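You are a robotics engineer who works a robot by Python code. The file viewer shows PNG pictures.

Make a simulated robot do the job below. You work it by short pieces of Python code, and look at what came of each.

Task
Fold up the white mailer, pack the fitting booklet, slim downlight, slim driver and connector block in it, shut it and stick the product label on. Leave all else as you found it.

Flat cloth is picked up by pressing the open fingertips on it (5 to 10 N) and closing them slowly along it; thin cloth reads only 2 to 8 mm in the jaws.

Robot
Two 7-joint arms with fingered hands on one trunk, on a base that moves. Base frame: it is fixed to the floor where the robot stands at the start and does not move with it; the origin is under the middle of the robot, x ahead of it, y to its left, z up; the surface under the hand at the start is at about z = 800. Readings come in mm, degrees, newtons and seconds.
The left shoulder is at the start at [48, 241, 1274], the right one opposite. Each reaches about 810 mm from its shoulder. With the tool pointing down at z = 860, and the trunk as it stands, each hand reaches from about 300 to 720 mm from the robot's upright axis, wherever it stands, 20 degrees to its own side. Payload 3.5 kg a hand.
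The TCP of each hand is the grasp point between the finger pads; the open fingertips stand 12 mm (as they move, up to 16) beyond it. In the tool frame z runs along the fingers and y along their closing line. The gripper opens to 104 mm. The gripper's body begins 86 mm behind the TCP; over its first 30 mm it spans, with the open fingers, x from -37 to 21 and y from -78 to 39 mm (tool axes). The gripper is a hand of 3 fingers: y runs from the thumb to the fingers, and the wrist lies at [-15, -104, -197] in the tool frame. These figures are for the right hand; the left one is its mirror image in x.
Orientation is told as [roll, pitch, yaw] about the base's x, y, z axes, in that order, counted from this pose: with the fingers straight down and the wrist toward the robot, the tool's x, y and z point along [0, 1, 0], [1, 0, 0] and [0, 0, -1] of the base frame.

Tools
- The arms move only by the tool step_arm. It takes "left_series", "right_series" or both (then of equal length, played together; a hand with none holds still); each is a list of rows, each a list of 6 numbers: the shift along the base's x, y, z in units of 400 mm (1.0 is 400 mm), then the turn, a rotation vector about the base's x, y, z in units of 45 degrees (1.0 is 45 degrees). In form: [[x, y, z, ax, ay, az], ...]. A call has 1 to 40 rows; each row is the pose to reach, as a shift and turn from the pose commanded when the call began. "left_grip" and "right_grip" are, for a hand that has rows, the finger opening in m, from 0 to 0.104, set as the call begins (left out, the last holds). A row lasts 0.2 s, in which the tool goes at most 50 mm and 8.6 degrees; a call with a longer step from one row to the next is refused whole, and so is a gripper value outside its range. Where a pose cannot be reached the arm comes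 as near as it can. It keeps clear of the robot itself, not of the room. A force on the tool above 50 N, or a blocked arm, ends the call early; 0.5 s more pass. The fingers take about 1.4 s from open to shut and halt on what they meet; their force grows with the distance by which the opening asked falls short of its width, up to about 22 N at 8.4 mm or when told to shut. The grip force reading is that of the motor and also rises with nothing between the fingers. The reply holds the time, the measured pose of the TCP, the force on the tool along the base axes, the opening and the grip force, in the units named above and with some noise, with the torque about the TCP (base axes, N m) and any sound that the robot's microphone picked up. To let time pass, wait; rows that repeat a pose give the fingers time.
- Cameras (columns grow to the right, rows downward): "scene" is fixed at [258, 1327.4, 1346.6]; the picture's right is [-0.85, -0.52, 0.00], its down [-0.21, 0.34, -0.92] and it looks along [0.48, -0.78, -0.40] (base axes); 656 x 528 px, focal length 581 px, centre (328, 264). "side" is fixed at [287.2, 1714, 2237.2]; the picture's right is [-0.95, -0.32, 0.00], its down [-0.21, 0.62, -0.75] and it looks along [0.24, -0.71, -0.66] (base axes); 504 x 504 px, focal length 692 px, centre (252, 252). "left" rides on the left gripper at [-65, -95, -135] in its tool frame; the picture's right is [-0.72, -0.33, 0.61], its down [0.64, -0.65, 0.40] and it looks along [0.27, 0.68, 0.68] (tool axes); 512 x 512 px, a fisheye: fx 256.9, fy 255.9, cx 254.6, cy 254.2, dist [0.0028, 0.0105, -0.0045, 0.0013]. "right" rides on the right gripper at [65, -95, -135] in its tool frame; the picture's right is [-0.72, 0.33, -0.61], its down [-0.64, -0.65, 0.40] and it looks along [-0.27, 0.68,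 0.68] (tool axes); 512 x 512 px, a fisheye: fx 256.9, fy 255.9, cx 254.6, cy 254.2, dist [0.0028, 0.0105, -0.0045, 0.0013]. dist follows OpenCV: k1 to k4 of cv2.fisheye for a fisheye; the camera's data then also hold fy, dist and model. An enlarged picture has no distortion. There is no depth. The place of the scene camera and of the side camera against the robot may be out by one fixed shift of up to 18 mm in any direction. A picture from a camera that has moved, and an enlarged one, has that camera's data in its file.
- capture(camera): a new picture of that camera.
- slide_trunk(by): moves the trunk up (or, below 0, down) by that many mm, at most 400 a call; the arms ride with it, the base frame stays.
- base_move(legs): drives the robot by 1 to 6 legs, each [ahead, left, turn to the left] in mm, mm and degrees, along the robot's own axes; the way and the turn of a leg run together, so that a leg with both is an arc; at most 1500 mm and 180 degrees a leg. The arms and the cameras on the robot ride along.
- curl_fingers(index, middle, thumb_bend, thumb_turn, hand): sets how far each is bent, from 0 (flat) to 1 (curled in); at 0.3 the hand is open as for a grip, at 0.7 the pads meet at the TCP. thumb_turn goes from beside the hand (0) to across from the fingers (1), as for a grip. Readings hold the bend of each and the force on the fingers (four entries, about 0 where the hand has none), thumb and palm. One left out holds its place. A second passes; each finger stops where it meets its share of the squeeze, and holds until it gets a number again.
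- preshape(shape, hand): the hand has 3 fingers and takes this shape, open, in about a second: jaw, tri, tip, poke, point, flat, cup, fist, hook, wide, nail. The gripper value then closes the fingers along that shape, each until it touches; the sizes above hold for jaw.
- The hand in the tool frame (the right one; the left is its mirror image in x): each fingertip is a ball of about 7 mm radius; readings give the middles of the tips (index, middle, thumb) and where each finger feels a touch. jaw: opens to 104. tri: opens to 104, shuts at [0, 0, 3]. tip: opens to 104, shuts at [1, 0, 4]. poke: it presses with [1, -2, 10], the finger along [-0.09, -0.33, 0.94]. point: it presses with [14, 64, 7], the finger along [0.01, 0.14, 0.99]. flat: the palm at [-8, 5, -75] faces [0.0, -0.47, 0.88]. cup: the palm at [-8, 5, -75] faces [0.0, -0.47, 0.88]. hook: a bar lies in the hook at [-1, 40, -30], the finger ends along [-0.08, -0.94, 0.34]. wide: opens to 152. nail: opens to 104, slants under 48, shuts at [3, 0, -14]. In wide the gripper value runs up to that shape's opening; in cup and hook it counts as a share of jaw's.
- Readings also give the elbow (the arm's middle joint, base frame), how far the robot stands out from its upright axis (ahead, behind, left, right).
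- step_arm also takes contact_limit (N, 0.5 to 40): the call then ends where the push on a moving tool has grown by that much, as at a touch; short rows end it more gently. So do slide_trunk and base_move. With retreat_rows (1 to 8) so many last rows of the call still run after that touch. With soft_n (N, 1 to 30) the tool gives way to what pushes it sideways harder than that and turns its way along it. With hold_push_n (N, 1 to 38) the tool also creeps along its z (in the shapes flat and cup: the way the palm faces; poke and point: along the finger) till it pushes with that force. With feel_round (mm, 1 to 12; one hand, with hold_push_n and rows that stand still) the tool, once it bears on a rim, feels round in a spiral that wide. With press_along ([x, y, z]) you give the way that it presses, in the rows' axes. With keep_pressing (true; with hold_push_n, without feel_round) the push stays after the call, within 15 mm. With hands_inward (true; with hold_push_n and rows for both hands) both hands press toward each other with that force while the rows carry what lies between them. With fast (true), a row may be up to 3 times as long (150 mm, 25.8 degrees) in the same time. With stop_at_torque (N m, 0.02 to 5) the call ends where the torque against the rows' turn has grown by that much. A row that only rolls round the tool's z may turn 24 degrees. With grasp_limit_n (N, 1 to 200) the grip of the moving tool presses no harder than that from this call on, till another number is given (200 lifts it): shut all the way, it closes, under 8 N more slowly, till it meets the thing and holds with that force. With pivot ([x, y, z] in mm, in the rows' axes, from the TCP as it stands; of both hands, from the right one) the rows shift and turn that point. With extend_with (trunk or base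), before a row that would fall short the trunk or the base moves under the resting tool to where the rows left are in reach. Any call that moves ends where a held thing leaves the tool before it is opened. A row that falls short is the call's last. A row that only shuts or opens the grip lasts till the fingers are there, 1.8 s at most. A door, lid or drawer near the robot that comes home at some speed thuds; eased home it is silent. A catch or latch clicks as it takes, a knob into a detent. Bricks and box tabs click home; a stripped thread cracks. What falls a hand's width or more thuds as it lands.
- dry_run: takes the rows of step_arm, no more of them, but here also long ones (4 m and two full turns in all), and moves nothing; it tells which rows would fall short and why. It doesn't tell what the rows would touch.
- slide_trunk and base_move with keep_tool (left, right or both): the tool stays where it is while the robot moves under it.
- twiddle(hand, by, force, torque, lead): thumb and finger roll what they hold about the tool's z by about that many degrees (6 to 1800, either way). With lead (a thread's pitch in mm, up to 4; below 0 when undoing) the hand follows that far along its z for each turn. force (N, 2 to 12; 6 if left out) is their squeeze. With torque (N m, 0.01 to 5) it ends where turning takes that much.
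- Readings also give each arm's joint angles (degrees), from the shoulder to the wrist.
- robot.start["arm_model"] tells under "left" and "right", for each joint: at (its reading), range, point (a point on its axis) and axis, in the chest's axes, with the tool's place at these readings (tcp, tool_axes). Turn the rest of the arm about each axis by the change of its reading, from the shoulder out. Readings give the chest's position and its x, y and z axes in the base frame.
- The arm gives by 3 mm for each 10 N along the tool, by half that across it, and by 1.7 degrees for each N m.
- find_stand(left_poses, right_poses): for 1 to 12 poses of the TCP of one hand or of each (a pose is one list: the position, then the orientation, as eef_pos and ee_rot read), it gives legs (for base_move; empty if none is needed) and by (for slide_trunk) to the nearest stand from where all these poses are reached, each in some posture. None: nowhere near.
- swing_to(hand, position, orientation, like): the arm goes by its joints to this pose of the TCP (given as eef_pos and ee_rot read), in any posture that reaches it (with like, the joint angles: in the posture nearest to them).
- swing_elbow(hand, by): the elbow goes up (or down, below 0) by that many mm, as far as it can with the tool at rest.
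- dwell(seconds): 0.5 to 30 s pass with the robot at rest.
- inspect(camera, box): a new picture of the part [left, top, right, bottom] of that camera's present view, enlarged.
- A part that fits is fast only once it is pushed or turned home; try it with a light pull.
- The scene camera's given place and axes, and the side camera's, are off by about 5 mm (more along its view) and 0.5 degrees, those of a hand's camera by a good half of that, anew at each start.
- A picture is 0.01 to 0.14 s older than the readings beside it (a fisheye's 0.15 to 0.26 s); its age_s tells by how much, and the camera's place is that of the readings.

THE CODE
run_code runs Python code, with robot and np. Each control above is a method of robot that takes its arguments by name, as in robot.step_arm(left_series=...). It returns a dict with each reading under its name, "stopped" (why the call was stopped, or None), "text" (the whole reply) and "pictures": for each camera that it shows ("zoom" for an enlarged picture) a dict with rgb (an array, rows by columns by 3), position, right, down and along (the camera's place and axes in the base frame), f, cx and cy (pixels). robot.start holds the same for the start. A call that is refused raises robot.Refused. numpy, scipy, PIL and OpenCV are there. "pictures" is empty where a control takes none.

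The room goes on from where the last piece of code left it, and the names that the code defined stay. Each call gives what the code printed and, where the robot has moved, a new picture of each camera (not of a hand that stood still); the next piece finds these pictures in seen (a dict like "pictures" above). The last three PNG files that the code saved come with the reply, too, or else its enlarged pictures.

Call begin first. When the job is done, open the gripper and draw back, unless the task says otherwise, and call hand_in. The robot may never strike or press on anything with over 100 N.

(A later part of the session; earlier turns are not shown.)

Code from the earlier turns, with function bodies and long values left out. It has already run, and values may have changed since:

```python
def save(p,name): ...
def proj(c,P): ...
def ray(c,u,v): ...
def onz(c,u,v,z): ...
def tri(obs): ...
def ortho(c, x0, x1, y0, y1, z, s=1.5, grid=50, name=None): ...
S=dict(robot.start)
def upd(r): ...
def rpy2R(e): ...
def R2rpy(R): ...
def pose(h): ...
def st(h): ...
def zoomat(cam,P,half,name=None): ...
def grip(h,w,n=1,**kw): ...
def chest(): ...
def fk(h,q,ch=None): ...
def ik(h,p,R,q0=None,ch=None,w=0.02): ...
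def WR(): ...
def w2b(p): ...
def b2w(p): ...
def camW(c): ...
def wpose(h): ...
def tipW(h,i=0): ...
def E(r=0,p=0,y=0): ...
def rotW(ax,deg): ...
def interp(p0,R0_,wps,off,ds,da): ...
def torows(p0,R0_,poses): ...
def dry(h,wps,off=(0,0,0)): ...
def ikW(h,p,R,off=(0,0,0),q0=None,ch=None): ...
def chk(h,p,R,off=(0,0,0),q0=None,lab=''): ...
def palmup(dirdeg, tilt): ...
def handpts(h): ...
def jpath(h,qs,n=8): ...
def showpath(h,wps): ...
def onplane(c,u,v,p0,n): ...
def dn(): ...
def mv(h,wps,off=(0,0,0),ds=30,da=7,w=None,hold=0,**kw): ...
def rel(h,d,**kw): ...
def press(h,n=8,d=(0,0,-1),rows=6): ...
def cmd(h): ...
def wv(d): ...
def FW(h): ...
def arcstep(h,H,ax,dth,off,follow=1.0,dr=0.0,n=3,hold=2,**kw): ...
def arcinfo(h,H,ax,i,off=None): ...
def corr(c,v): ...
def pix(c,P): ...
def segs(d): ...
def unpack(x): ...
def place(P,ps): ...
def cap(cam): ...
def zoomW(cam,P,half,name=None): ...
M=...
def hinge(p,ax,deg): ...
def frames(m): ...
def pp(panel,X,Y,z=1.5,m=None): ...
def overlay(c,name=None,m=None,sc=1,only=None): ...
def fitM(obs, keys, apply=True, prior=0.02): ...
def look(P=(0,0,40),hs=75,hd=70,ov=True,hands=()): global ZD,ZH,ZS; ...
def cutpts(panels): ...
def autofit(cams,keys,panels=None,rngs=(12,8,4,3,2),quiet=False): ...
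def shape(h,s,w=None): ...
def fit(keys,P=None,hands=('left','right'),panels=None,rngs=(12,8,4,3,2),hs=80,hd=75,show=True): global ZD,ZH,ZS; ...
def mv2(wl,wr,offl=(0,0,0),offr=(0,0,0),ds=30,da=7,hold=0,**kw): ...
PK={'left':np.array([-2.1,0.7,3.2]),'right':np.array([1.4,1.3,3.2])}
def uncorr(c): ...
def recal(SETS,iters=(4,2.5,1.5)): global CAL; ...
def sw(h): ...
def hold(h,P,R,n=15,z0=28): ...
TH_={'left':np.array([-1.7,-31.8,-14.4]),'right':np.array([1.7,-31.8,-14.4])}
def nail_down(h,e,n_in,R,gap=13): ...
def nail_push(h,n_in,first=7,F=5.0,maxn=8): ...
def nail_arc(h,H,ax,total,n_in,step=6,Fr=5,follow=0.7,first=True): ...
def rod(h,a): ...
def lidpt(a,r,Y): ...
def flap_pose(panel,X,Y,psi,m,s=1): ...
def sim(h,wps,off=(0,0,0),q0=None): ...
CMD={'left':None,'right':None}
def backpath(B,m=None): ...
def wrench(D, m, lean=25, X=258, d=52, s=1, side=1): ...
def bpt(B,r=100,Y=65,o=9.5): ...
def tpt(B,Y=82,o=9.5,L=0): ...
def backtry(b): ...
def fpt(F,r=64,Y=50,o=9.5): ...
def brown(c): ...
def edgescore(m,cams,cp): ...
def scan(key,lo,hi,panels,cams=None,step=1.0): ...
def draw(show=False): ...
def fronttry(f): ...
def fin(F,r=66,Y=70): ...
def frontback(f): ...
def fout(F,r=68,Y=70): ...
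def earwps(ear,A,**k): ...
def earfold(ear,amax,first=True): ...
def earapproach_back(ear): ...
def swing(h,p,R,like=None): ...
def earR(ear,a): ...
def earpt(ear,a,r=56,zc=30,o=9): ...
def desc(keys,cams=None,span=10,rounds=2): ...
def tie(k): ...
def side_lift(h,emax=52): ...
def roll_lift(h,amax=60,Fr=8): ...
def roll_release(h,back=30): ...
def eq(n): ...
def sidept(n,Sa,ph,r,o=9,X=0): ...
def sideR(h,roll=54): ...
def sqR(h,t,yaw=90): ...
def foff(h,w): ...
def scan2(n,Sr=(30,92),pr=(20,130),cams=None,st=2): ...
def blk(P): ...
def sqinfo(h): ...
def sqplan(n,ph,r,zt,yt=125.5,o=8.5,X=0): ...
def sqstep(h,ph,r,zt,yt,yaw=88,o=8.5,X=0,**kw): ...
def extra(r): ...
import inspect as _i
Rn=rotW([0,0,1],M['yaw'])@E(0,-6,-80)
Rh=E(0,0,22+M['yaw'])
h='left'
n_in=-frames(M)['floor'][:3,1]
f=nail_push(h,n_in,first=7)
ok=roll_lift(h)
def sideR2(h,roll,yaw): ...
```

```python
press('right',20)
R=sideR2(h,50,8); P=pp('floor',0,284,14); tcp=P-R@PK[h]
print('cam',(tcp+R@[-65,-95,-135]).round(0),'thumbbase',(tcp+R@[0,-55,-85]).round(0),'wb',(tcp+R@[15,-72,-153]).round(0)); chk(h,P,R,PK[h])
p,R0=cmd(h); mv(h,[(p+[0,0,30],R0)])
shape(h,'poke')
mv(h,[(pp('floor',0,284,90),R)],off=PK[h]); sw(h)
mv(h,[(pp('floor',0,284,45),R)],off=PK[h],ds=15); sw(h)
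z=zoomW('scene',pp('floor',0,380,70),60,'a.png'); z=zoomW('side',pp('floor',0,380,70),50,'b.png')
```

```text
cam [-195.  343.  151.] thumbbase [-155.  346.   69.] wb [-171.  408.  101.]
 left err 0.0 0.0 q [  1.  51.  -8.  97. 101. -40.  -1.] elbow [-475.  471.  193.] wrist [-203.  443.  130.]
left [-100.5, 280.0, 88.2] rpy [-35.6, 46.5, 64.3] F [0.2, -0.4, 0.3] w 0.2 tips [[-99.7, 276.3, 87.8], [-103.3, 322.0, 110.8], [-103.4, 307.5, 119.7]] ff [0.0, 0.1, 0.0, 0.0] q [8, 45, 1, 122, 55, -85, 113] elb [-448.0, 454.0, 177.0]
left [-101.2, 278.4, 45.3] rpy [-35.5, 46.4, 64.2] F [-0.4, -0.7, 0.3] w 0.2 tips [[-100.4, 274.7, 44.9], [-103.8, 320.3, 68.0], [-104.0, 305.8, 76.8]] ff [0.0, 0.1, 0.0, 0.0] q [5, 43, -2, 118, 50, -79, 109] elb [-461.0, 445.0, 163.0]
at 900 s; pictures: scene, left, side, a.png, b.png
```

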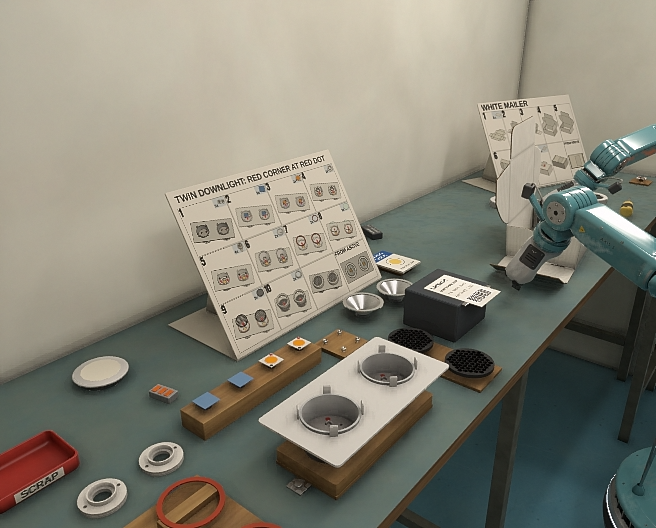

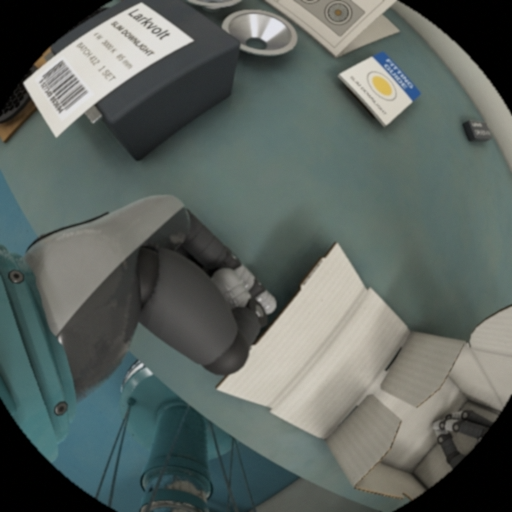

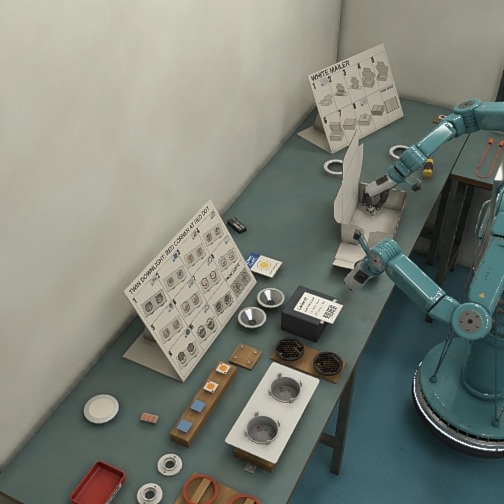

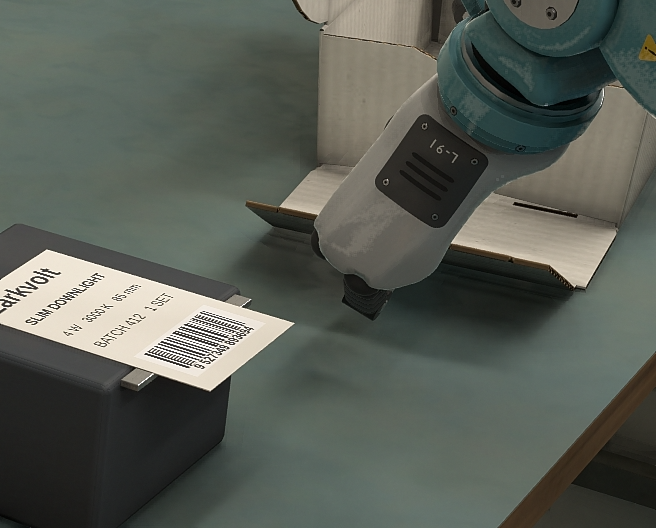

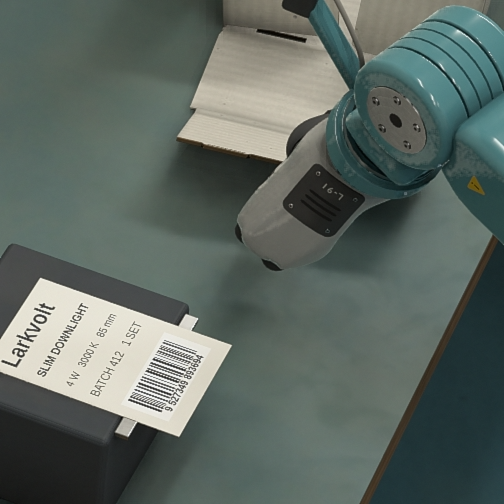

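```python
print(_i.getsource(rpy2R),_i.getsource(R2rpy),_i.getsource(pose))
R0=np.array([[0,1,0],[1,0,0],[0,0,-1.]]).T
print(rpy2R([0,0,0]))
CMD['left']=None; sw('left'); sw('right')
p_,R_,_=fk('left',np.array(S['left_joint angles'],float)); print(b2w(p_),R2rpy(WR().T@R_))
```

```text
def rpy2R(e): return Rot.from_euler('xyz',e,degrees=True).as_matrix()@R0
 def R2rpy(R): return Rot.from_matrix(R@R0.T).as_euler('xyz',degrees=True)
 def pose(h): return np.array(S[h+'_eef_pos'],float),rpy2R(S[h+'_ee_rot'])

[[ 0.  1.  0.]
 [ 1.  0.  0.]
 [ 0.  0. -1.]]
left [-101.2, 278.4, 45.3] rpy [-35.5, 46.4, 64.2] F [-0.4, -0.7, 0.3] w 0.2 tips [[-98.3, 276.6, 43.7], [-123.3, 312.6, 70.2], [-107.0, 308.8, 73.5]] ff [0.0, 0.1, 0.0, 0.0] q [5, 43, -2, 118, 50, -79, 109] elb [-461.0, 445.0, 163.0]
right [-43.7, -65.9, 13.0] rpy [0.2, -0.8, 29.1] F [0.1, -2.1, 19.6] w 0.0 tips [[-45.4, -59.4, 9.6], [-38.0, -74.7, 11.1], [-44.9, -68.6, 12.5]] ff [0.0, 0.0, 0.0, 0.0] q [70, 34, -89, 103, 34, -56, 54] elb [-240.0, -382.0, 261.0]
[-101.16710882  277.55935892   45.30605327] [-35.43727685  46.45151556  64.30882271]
at 900 s; pictures: none, as the robot has not moved
```

```python
h='left'; R=sideR2(h,50,8)
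rel(h,[0,5,60])
mv(h,[(pp('floor',0,284,105),R)],off=PK[h]); sw(h)
mv(h,[(pp('floor',0,284,45),R)],off=PK[h],ds=15); sw(h)
z=zoomW('scene',pp('floor',0,380,70),60,'a.png'); z=zoomW('side',pp('floor',0,380,70),50,'b.png')
```

```text
left [-101.6, 280.2, 105.0] rpy [-50.3, -0.3, -0.5] F [-0.4, -0.3, 1.3] w 0.2 tips [[-100.8, 276.6, 104.6], [-104.8, 322.2, 127.6], [-104.9, 307.7, 136.5]] ff [0.0, 0.0, 0.1, 0.1] q [-1, 47, 9, 110, 88, -55, 17] elb [-480.0, 463.0, 186.0]
left [-102.5, 280.7, 43.9] rpy [-50.4, -0.3, -0.5] F [-0.2, -0.6, 0.1] w 0.2 tips [[-101.6, 277.0, 43.5], [-105.7, 322.7, 66.4], [-105.7, 308.2, 75.3]] ff [0.0, 0.0, 0.1, 0.1] q [-1, 42, 5, 102, 89, -52, 6] elb [-484.0, 442.0, 167.0]
at 906 s; pictures: scene, left, side, a.png, b.png
```

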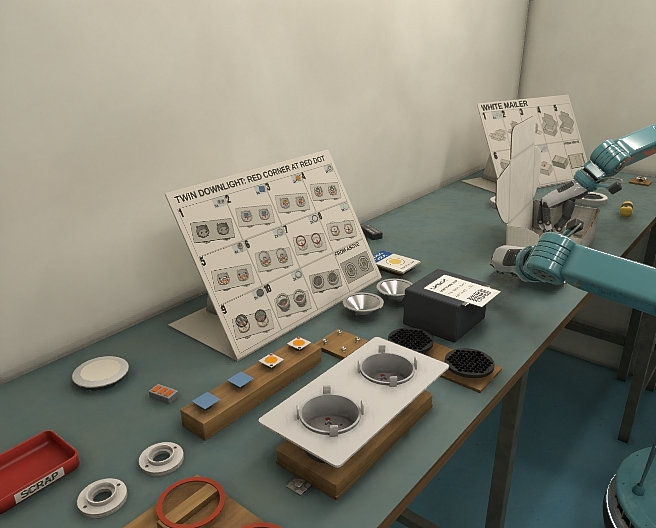

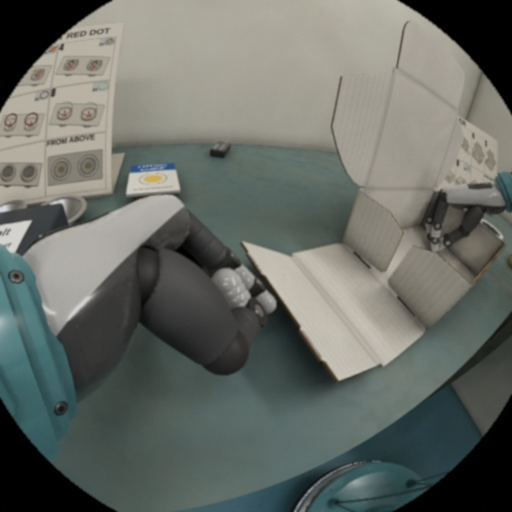

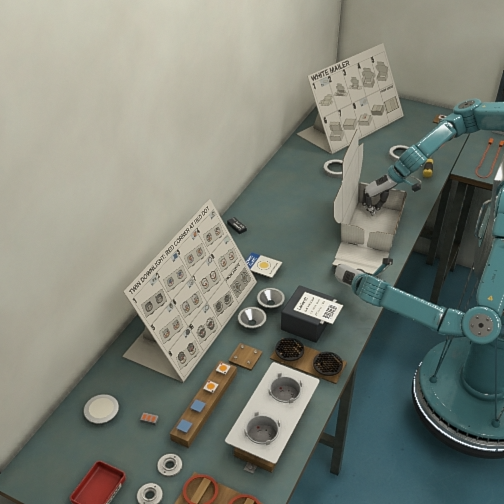

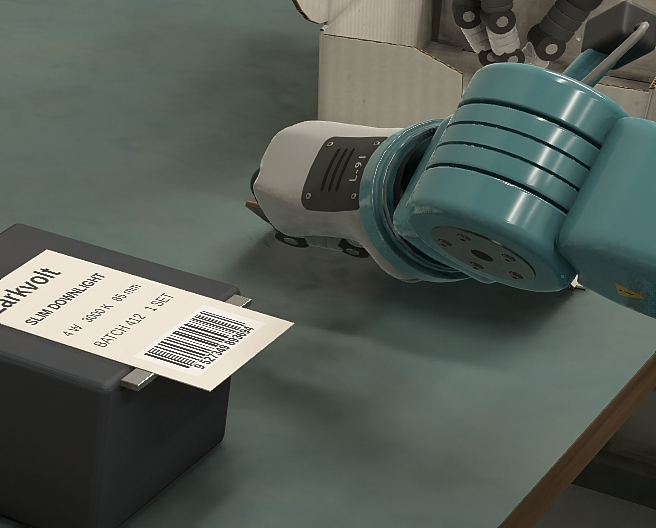

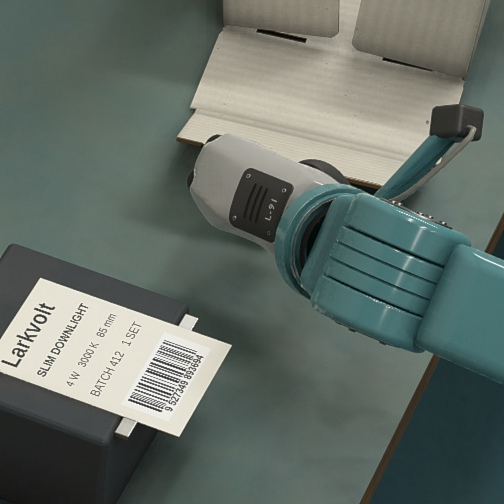

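```python
n='L'
mv(h,[(pp('floor',0,284,14),R)],off=PK[h],ds=10)
mv(h,[(sidept(n,0,30,62),R)],off=PK[h],ds=6,hold=1); sqinfo(h)
for i,a in enumerate([(8,42,54),(18,45,48),(30,45,44),(42,45,44),(54,45,44)]):
    R=sideR2(h,50,min(22,8+4*i))
    mv(h,[(sidept(n,*a),R)],off=PK[h],ds=6,hold=1); sqinfo(h)
M.update(SL=54,aL=22,bL=22)
fit([],P=(-85,150,50),hs=55,hd=50); print(FW('right'))
```

```text
idx [  0.5 257.9  26.8] mid [  3.4 303.2  49.9] th [  1.5 288.8  58.7] F [ 0.6 -0.  -0.9] w 0.2 ff [0.4, 0.0, 0.0, 0.0]
  idx [  1.7 240.8  51.7] mid [  3.9 286.5  74.8] th [  2.  272.   83.5] F [-0.   0.9 -0.2] w 0.2 ff [0.8, 0.1, 0.0, 0.0]
  idx [  0.9 223.2  66. ] mid [  7.9 268.3  90. ] th [  5.  254.   98.7] F [ 0.6  2.1 -0.3] w 0.2 ff [1.6, 0.0, 0.0, 0.0]
  idx [  3.2 206.8  85.1] mid [ 11.1 252.5 108.6] th [  7.2 238.5 117.5] F [-1.5  1.1 -0.4] w 0.2 ff [1.5, 0.1, 0.0, 0.0]
  idx [  2.9 185.4 101.5] mid [ 14.  230.6 124.8] th [  9.1 216.9 133.7] F [0.4 1.5 0.4] w 0.2 ff [1.2, 0.0, 0.1, 0.0]
  idx [  4.3 165.1 114.7] mid [ 15.4 208.6 138.3] th [ 10.1 195.  147. ] F [-0.2  1.2 -0.3] w 0.2 ff [1.4, 0.1, 0.1, 0.1]
[-0.91562883 -2.23866564 18.4       ]
at 916 s; pictures: scene, left, side, a.png, b.png, c.png
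```

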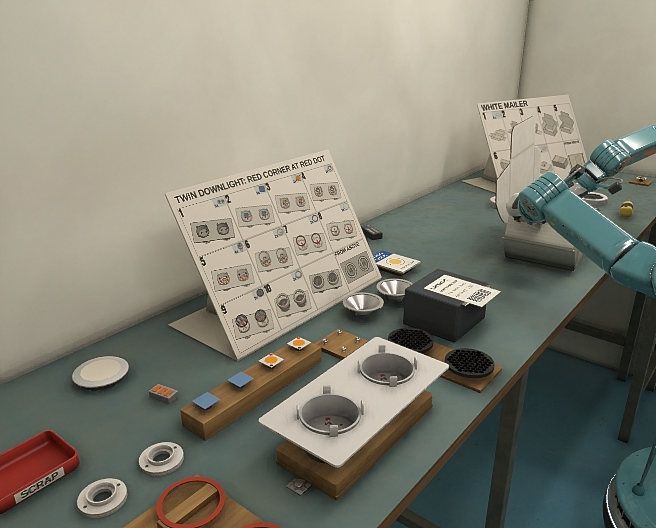

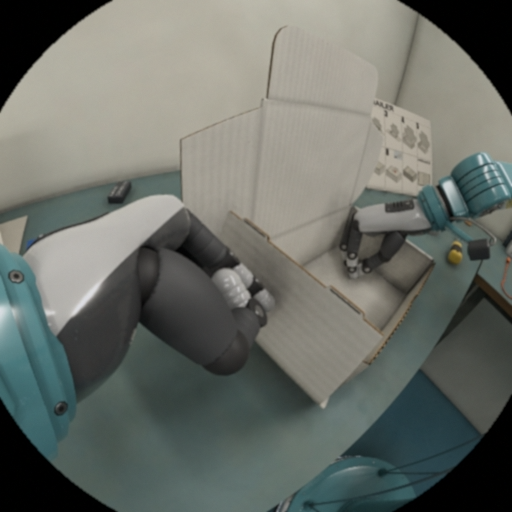

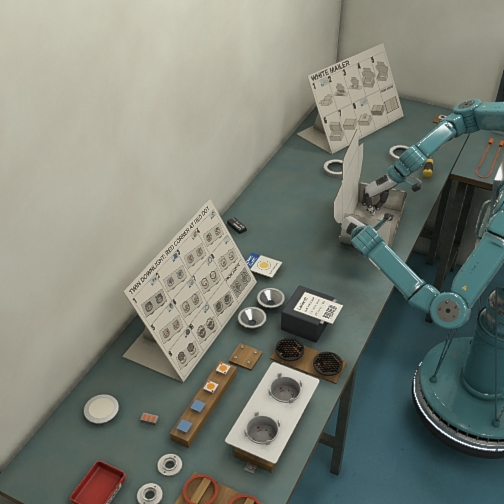

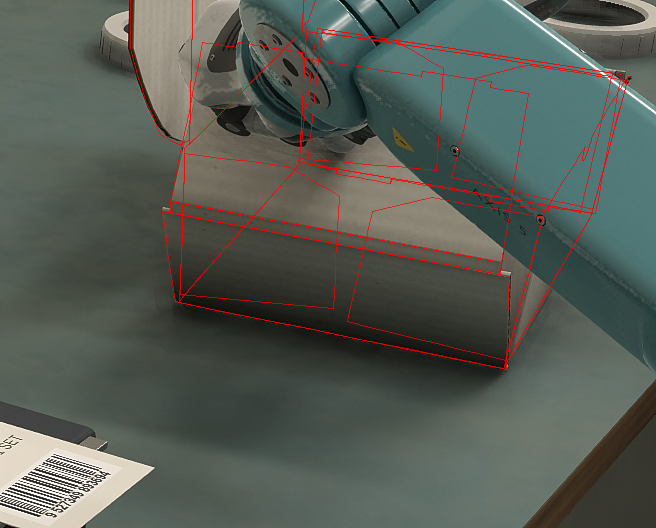

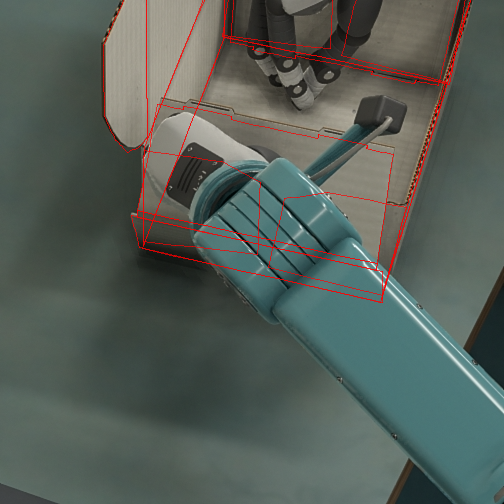

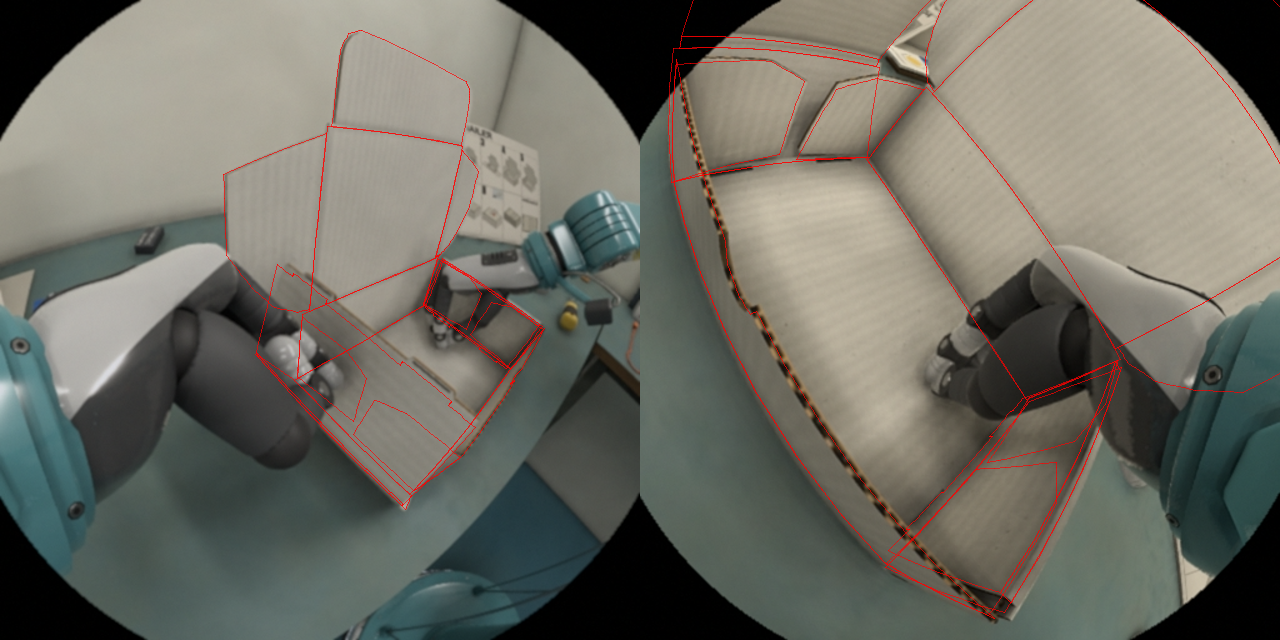

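```python
for a,ro in[((66,45,44),50),((78,48,46),50),((89,52,50),48),((90,66,54),45),((90,80,55),42),((90,92,55),42),((90,104,55),42)]:
    R=sideR2(h,ro,22)
    mv(h,[(sidept(n,*a),R)],off=PK[h],ds=6,hold=1); sqinfo(h)
M.update(SL=90,aL=52,bL=52)
fit([],P=(-80,100,50),hs=55,hd=50); print(FW('right'))
zF=zoomW('right',pp('floor',-73,114,79),22); save(zF,'b.png')
```

```text
idx [ -5.5 145.7 127.9] mid [ 16.  184.2 146.6] th [ 10.7 170.7 155.4] F [0.7 1.  1.3] w 0.2 ff [1.3, 0.0, 0.1, 0.1]
  idx [ -5.1 115.2 129.3] mid [ 15.  154.5 150.4] th [  9.7 140.9 159.1] F [-0.5  1.   1. ] w 0.2 ff [1.2, 0.0, 0.1, 0.1]
  idx [ -6.   86.8 128.3] mid [ 15.3 124.9 148.6] th [  9.9 111.1 156.9] F [0.3 0.2 1. ] w 0.2 ff [0.9, 0.0, 0.0, 0.1]
  idx [ -5.9  72.  118.4] mid [ 13.5 108.9 141.5] th [  7.9  94.7 149. ] F [-0.6  1.2  1.3] w 0.2 ff [2.1, 0.1, 0.0, 0.0]
  idx [ -6.3  62.  107.2] mid [ 12.5  99.2 132.6] th [  6.7  84.7 139.3] F [-0.5 -0.3  1.9] w 0.2 ff [1.9, 0.0, 0.1, 0.0]
  idx [-5.  60.3 91.7] mid [ 12.6  96.3 118.5] th [  6.8  81.8 125.2] F [-0.5 -0.7  1.4] w 0.2 ff [1.7, 0.0, 0.0, 0.0]
  idx [-7.9 59.5 83.6] mid [ 11.9  95.6 108.8] th [  6.2  81.1 115.5] F [0.7 0.7 2.5] w 0.2 ff [1.9, 0.0, 0.0, 0.0]
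[ 0.67595942 -2.83603224 18.7       ]
at 926 s; pictures: scene, left, side, a.png, c.png, b.png
```

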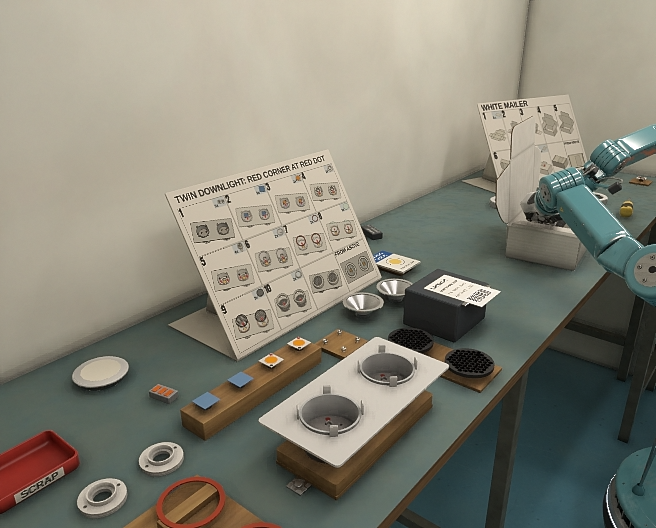

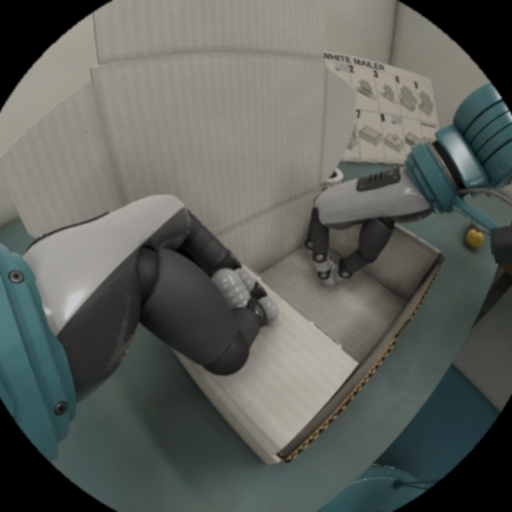

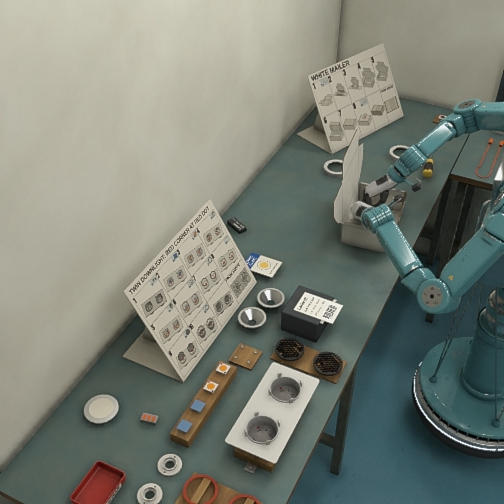

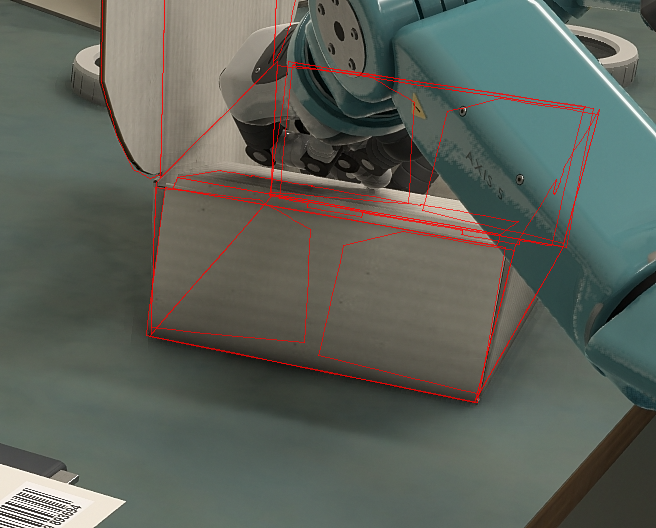

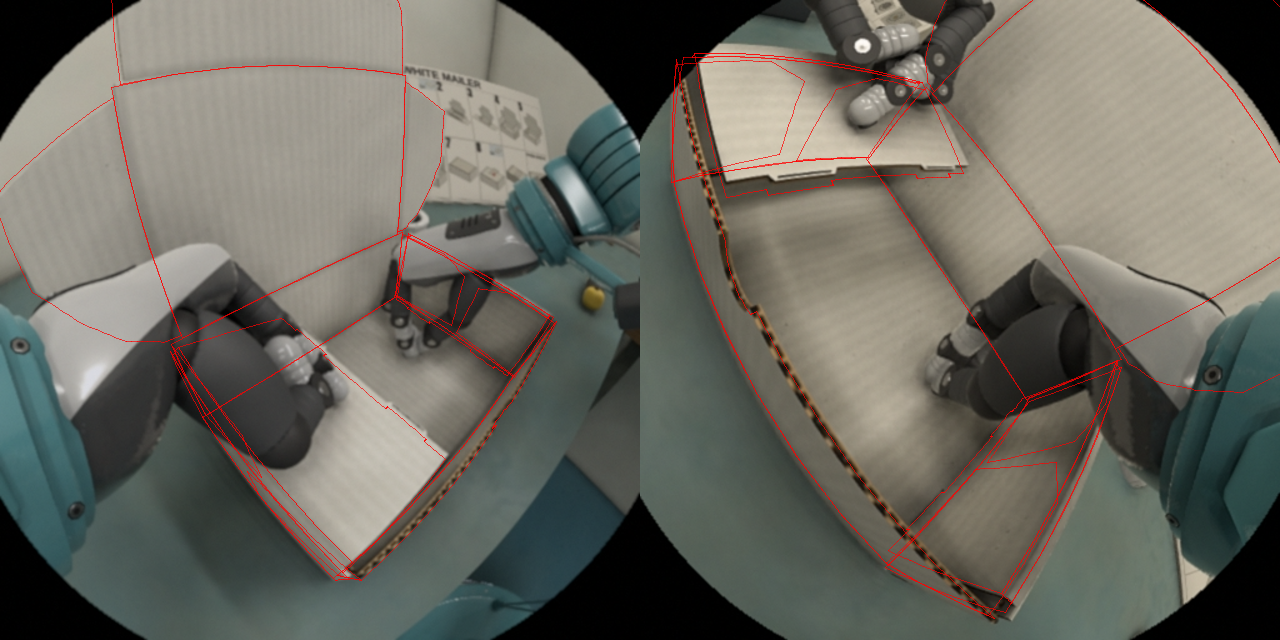

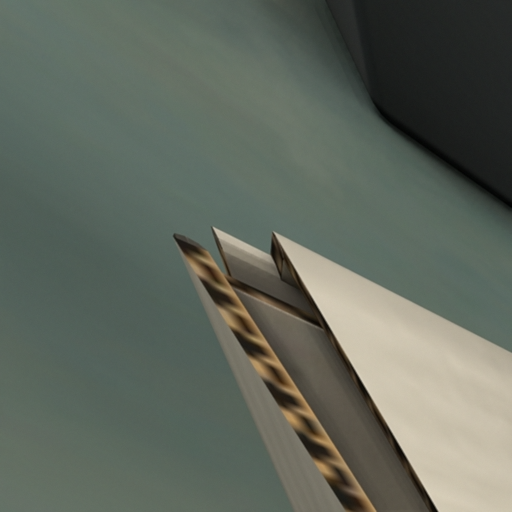

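```python
h='left';n='L'
R=sideR2(h,42,22)
mv(h,[(sidept(n,90,85,55),R),(sidept(n,90,70,54),R),(sidept(n,88,56,50),R),(sidept(n,75,54,48),R),(sidept(n,60,54,46),R),(sidept(n,48,52,46),R),(sidept(n,44,50,46,20),R)],off=PK[h],ds=8); sqinfo(h)
rel(h,[0,15,45])
shape(h,'jaw',51)
fit([],P=(-80,130,60),hs=60,hd=60)
scan2('L',(50,84),(40,76),st=2); draw(True)
P=sidept(n,58,58,45,28); print(P)
sim(h,[(P,sqR(h,36,86)),(sidept(n,90,90,45),sqR(h,36,88)),(sidept(n,90,180,45),sqR(h,0,88))],foff(h,51))
```

```text
idx [  0.3 190.5 108.3] mid [ 12.7 230.4 138.3] th [  6.9 215.9 145. ] F [ 0.1 -0.4  0. ] w 0.2 ff [0.0, 0.1, 0.0, 0.0]
(np.float64(13.010550992439669), np.float64(84.0), np.float64(58.0))
[-85.61700019 157.16948083 126.43494362]
[-86. 157. 126.] [ -3. -36. -78.] err 0.0 0.0 q [ 23.  31.  -3.  95. 102. -82. -66.] elb [-384.  395.  146.] wr [-111.  385.  208.]
[-74.  61.  93.] [ -1. -36. -80.] err 0.0 0.0 q [ 26.  21. -13.  92.  92. -75. -67.] elb [-366.  342.  127.] wr [-94. 290. 174.]
[-78.  95.  34.] [  0.   0. -81.] err 0.0 0.0 q [ 36.  25. -27.  99.  63. -87. -46.] elb [-326.  354.  153.] wr [-87. 233. 235.]
at 935 s; pictures: scene, left, side, a.png, b.png, c.png
```

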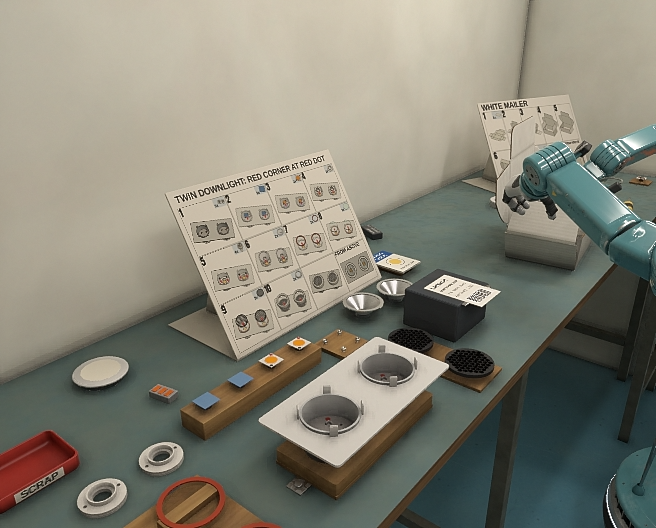

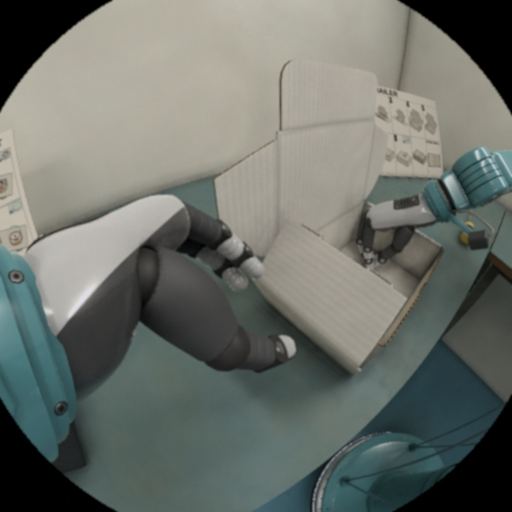

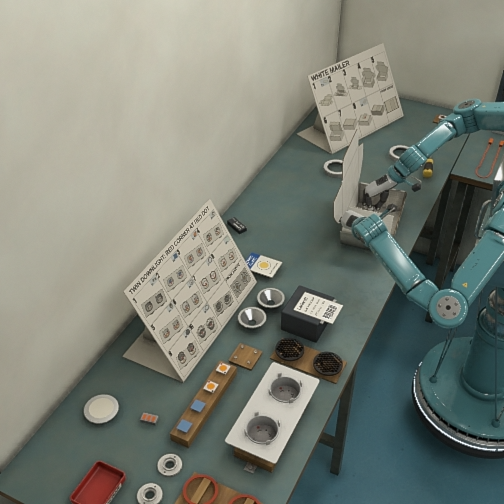

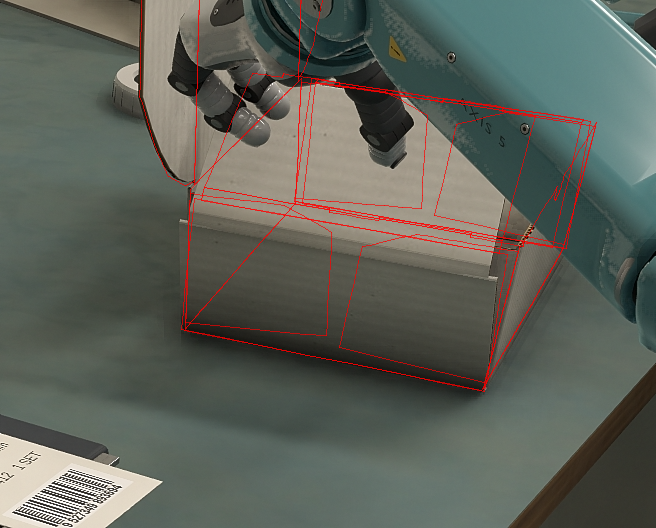

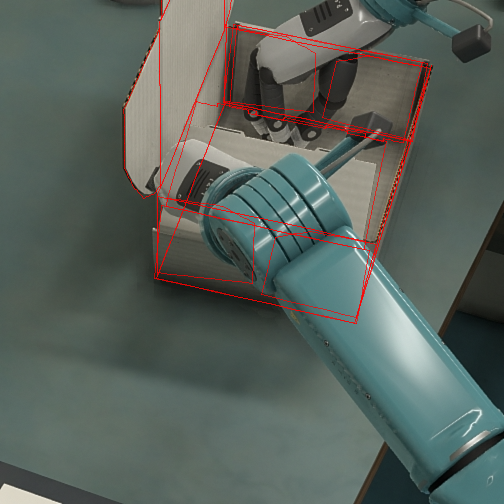

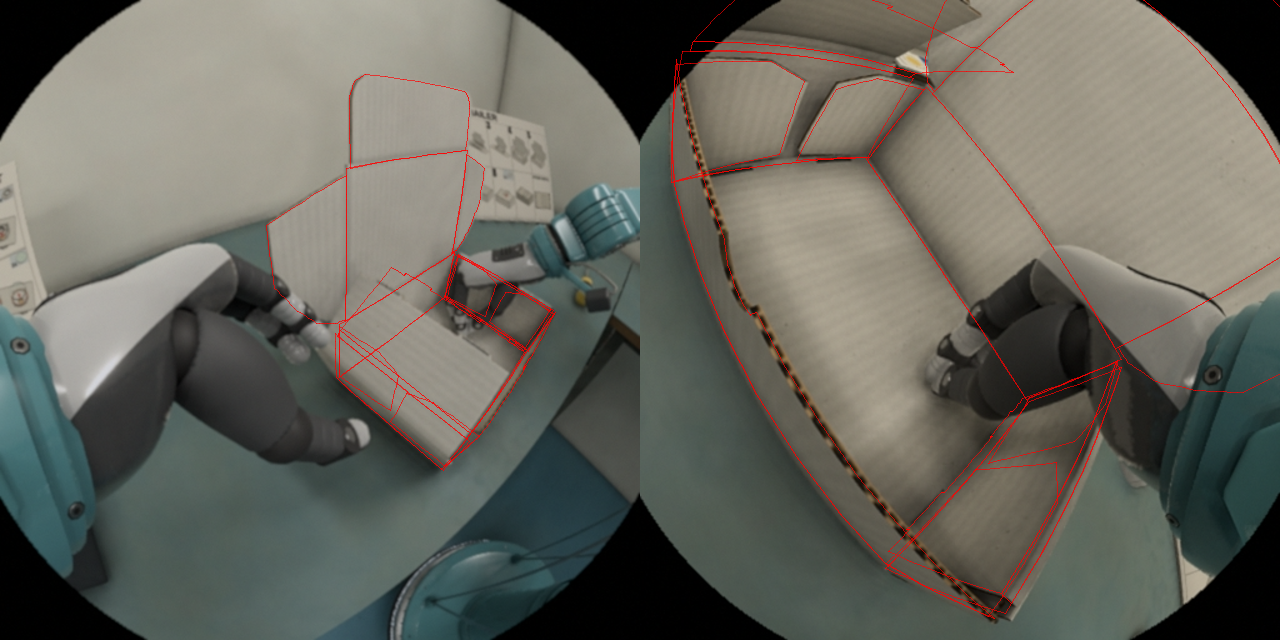

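```python
XS=6
P=sidept(n,58,58,45,28,XS)
mv(h,[(P+[0,12,18],sqR(h,36,88)),(P,sqR(h,36,88))],off=foff(h,51)); sw(h)
R=sqR(h,36,89)
for a in[(68,60,45),(80,62,45),(88,68,45)]:
    mv(h,[(sidept(n,*a,8.5,XS),R)],off=foff(h,51),ds=6,hold=1); sqinfo(h)
yt=127.0
for ph,r,zt in[(80,45,60),(92,45,56),(105,45,53),(120,45,52),(135,45,50),(148,46,45)]:
    sqstep(h,ph,r,zt,yt,yaw=89,X=XS)
    if FW(h)@frames(M)['floor'][:3,1]>3.5: yt+=0.7
M.update(SL=90,aL=74,bL=74)
fit([],P=(-80,100,50),hs=55,hd=50)
```

```text
left [-86.2, 183.8, 109.6] rpy [-1.2, -36.1, -80.5] F [1.5, -0.1, 0.4] w 50.5 tips [[-87.8, 155.0, 125.5], [-70.7, 157.1, 124.4], [-90.6, 208.2, 86.9]] ff [0.0, 0.1, 0.1, 0.0] q [26, 34, -8, 92, 106, -79, -70] elb [-374.0, 406.0, 156.0]
  idx [ -1.9 126.3 121. ] mid [ 15.3 125.9 119.9] th [  2.9 179.5  82.6] F [0.4 0.2 0.4] w 50.5 ff [0.3, 0.1, 0.0, 0.0]
  idx [ -4.2  98.4 117. ] mid [ 13.  98. 116.] th [  0.9 151.7  78.8] F [-0.5  0.4  0.5] w 50.5 ff [0.4, 0.1, 0.0, 0.0]
  idx [ -4.2  80.5 108.9] mid [ 13.   80.1 107.9] th [  0.9 133.8  70.7] F [ 0.  -0.3  1. ] w 50.6 ff [0.0, 1.0, 0.1, 0.0]
80 tilt 35.2 w 54.7  idx [ 1.1 69.4 99.2] mid [ 17.7  67.8 100.1] th [  5.3 127.6  60. ] F [-1.  -0.6  1.3] w 55.0 ff [0.1, 1.3, 0.0, 0.1]
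92 tilt 29.9 w 54.1  idx [ 1.4 66.2 88.2] mid [17.8 67.1 87.8] th [  5.3 127.9  54.7] F [-0.8  0.5  1.3] w 54.6 ff [0.1, 1.9, 0.0, 0.0]
105 tilt 23.6 w 51.4  idx [ 1.3 68.  79.7] mid [18.  68.5 79.3] th [  5.9 130.1  54.1] F [ 0.8 -0.1  2. ] w 51.7 ff [0.2, 1.8, 0.0, 0.0]
120 tilt 14.4 w 45.8  idx [ 0.  71.9 66.1] mid [16.8 70.7 66.8] th [  5.  126.5  53.2] F [0.1 0.5 1.6] w 40.9 ff [0.9, 1.0, 0.8, 0.0]
135 tilt 6.0 w 39.1  idx [ 0.9 75.6 55.3] mid [18.5 75.5 55.4] th [  6.1 127.2  50.9] F [-1.5 -0.1  1.8] w 38.2 ff [0.8, 0.9, 0.7, 0.1]
148 tilt 1.5 w 32.9  idx [ 0.1 81.9 44.8] mid [17.  82.  44.9] th [  5.2 124.2  44.4] F [-0.5  1.8  3.4] w 28.7 ff [1.1, 0.7, 2.9, 0.1]
at 950 s; pictures: scene, left, side, a.png, b.png, c.png
```

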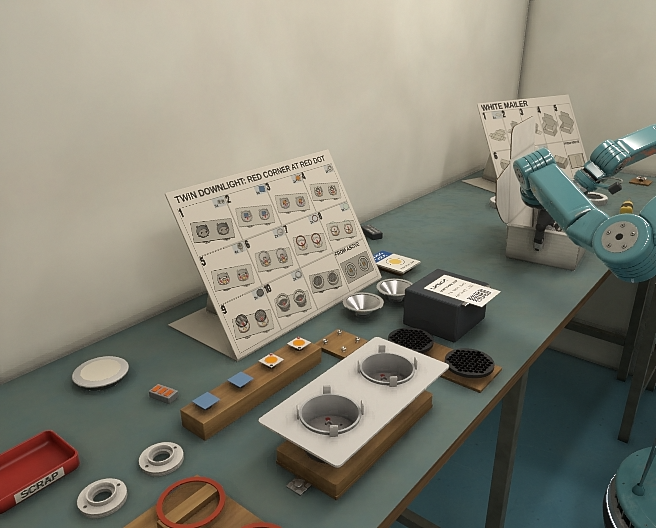

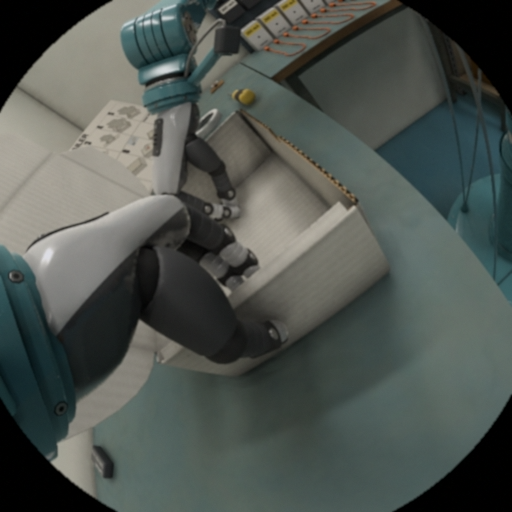

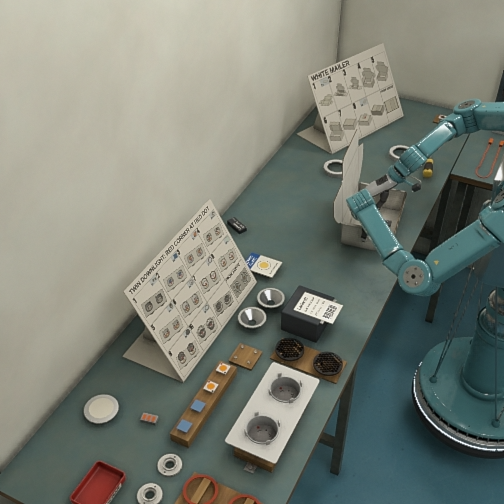

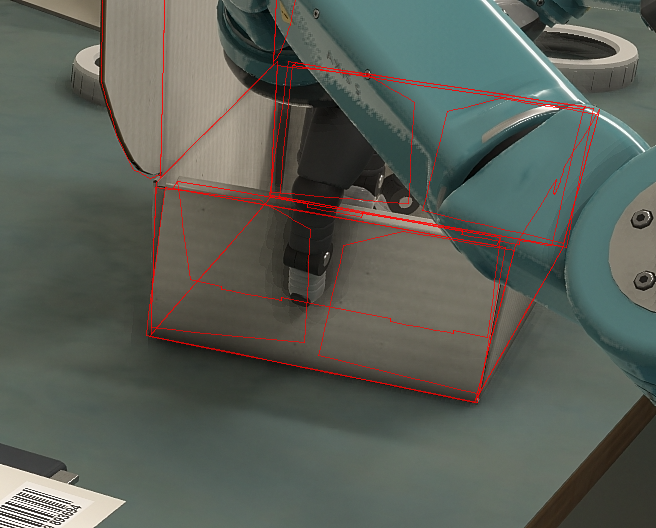

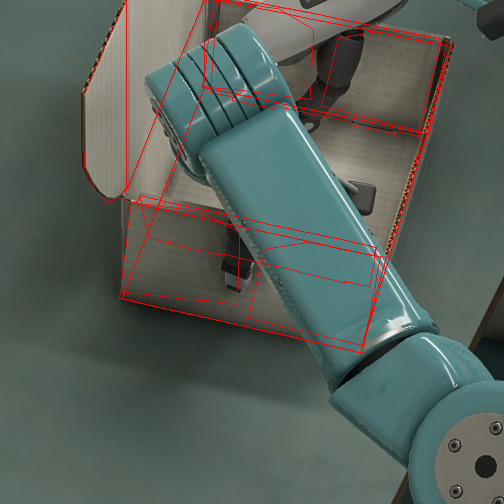

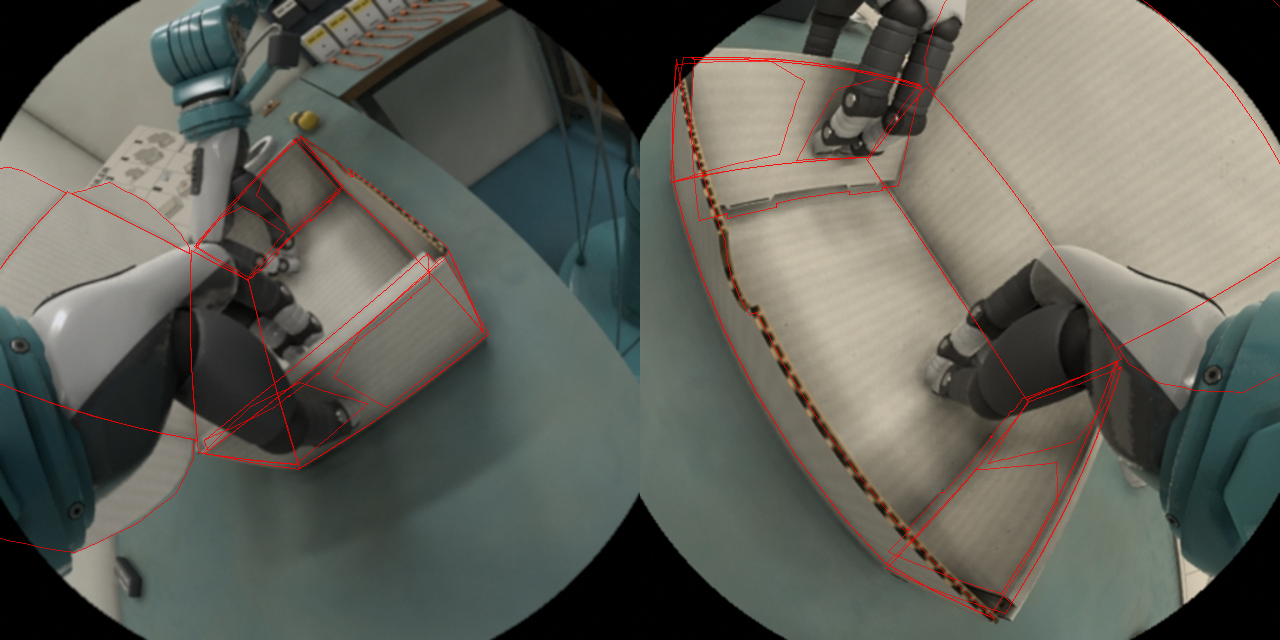

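```python
for ph,r,zt in[(157,47,40),(165,48,35),(172,49,31),(178,50,29)]:
    r_=sqstep(h,ph,r,zt,yt,yaw=89,X=XS)
r_=rel(h,[0,0.5,0],w=0,hold=5); sqinfo(h); print(extra(r_))
M.update(SL=90,aL=72,bL=108)
z1=zoomW('right',pp('floor',-30,110,4),45); z2=zoomW('right',pp('floor',40,110,4),35)
save(np.hstack([z1['rgb'],z2['rgb']]),'a.png')
zF=zoomW('right',pp('floor',-73,114,79),22,'b.png')
Rp=rotW([0,0,1],M['yaw'])@E(0,-28,45)
Pp=pp('floor',-50,112,92)
sim('right',[(wpose('right')[0]+[0,0,100],Rh),(Pp+[-10,-15,30],Rp),(Pp,Rp)],(0,0,3))
```

```text
157 tilt 0.5 w 27.6  idx [ 2.1 86.  39.8] mid [19.5 86.5 39.4] th [  7.9 126.9  41.4] F [-0.3  0.9  1.5] w 26.3 ff [0.5, 0.8, 1.0, 0.1]
165 tilt 1.1 w 22.1  idx [-0.3 94.  35.5] mid [16.9 92.6 37.5] th [  5.1 127.6  36.2] F [-0.5  0.1  0.9] w 20.4 ff [0.7, 0.6, 1.5, 0.1]
172 tilt 2.0 w 16.7  idx [  0.7 100.5  30. ] mid [ 16.3 100.1  30.9] th [  4.8 124.9  31.5] F [-0.4  2.3  2.4] w 16.3 ff [0.9, 0.2, 3.2, 0.0]
178 tilt 0.9 w 11.7  idx [  0.  103.5  30.2] mid [ 17.1 102.8  29.7] th [  5.9 124.1  30.9] F [-1.1  3.5  0.6] w 13.5 ff [4.8, 1.7, 9.1, 0.0]
  idx [  1.3 105.1  28.8] mid [ 16.6 104.6  30.1] th [  6.  123.   30.9] F [-0.7  1.8  1.5] w 10.7 ff [9.8, 5.1, 17.3, 0.1]
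[]
[-45. -66. 114.] [ 0.  0. 29.] err 0.0 0.0 q [ 81.  36. -84. 112.  47. -67.  52.] elb [-227. -393.  314.] wr [-129. -130.  314.]
[-139.   85.  122.] [  0. -28.  52.] err 0.0 0.0 q [ 62.  27. -84. 124.   8. -52.  56.] elb [-248. -350.  225.] wr [-241.  -72.  250.]
[-129.  100.   92.] [  0. -28.  52.] err 0.0 0.0 q [ 59.  24. -86. 117.   4. -48.  56.] elb [-252. -336.  211.] wr [-231.  -57.  220.]
at 957 s; pictures: scene, left, side, a.png, b.png
```

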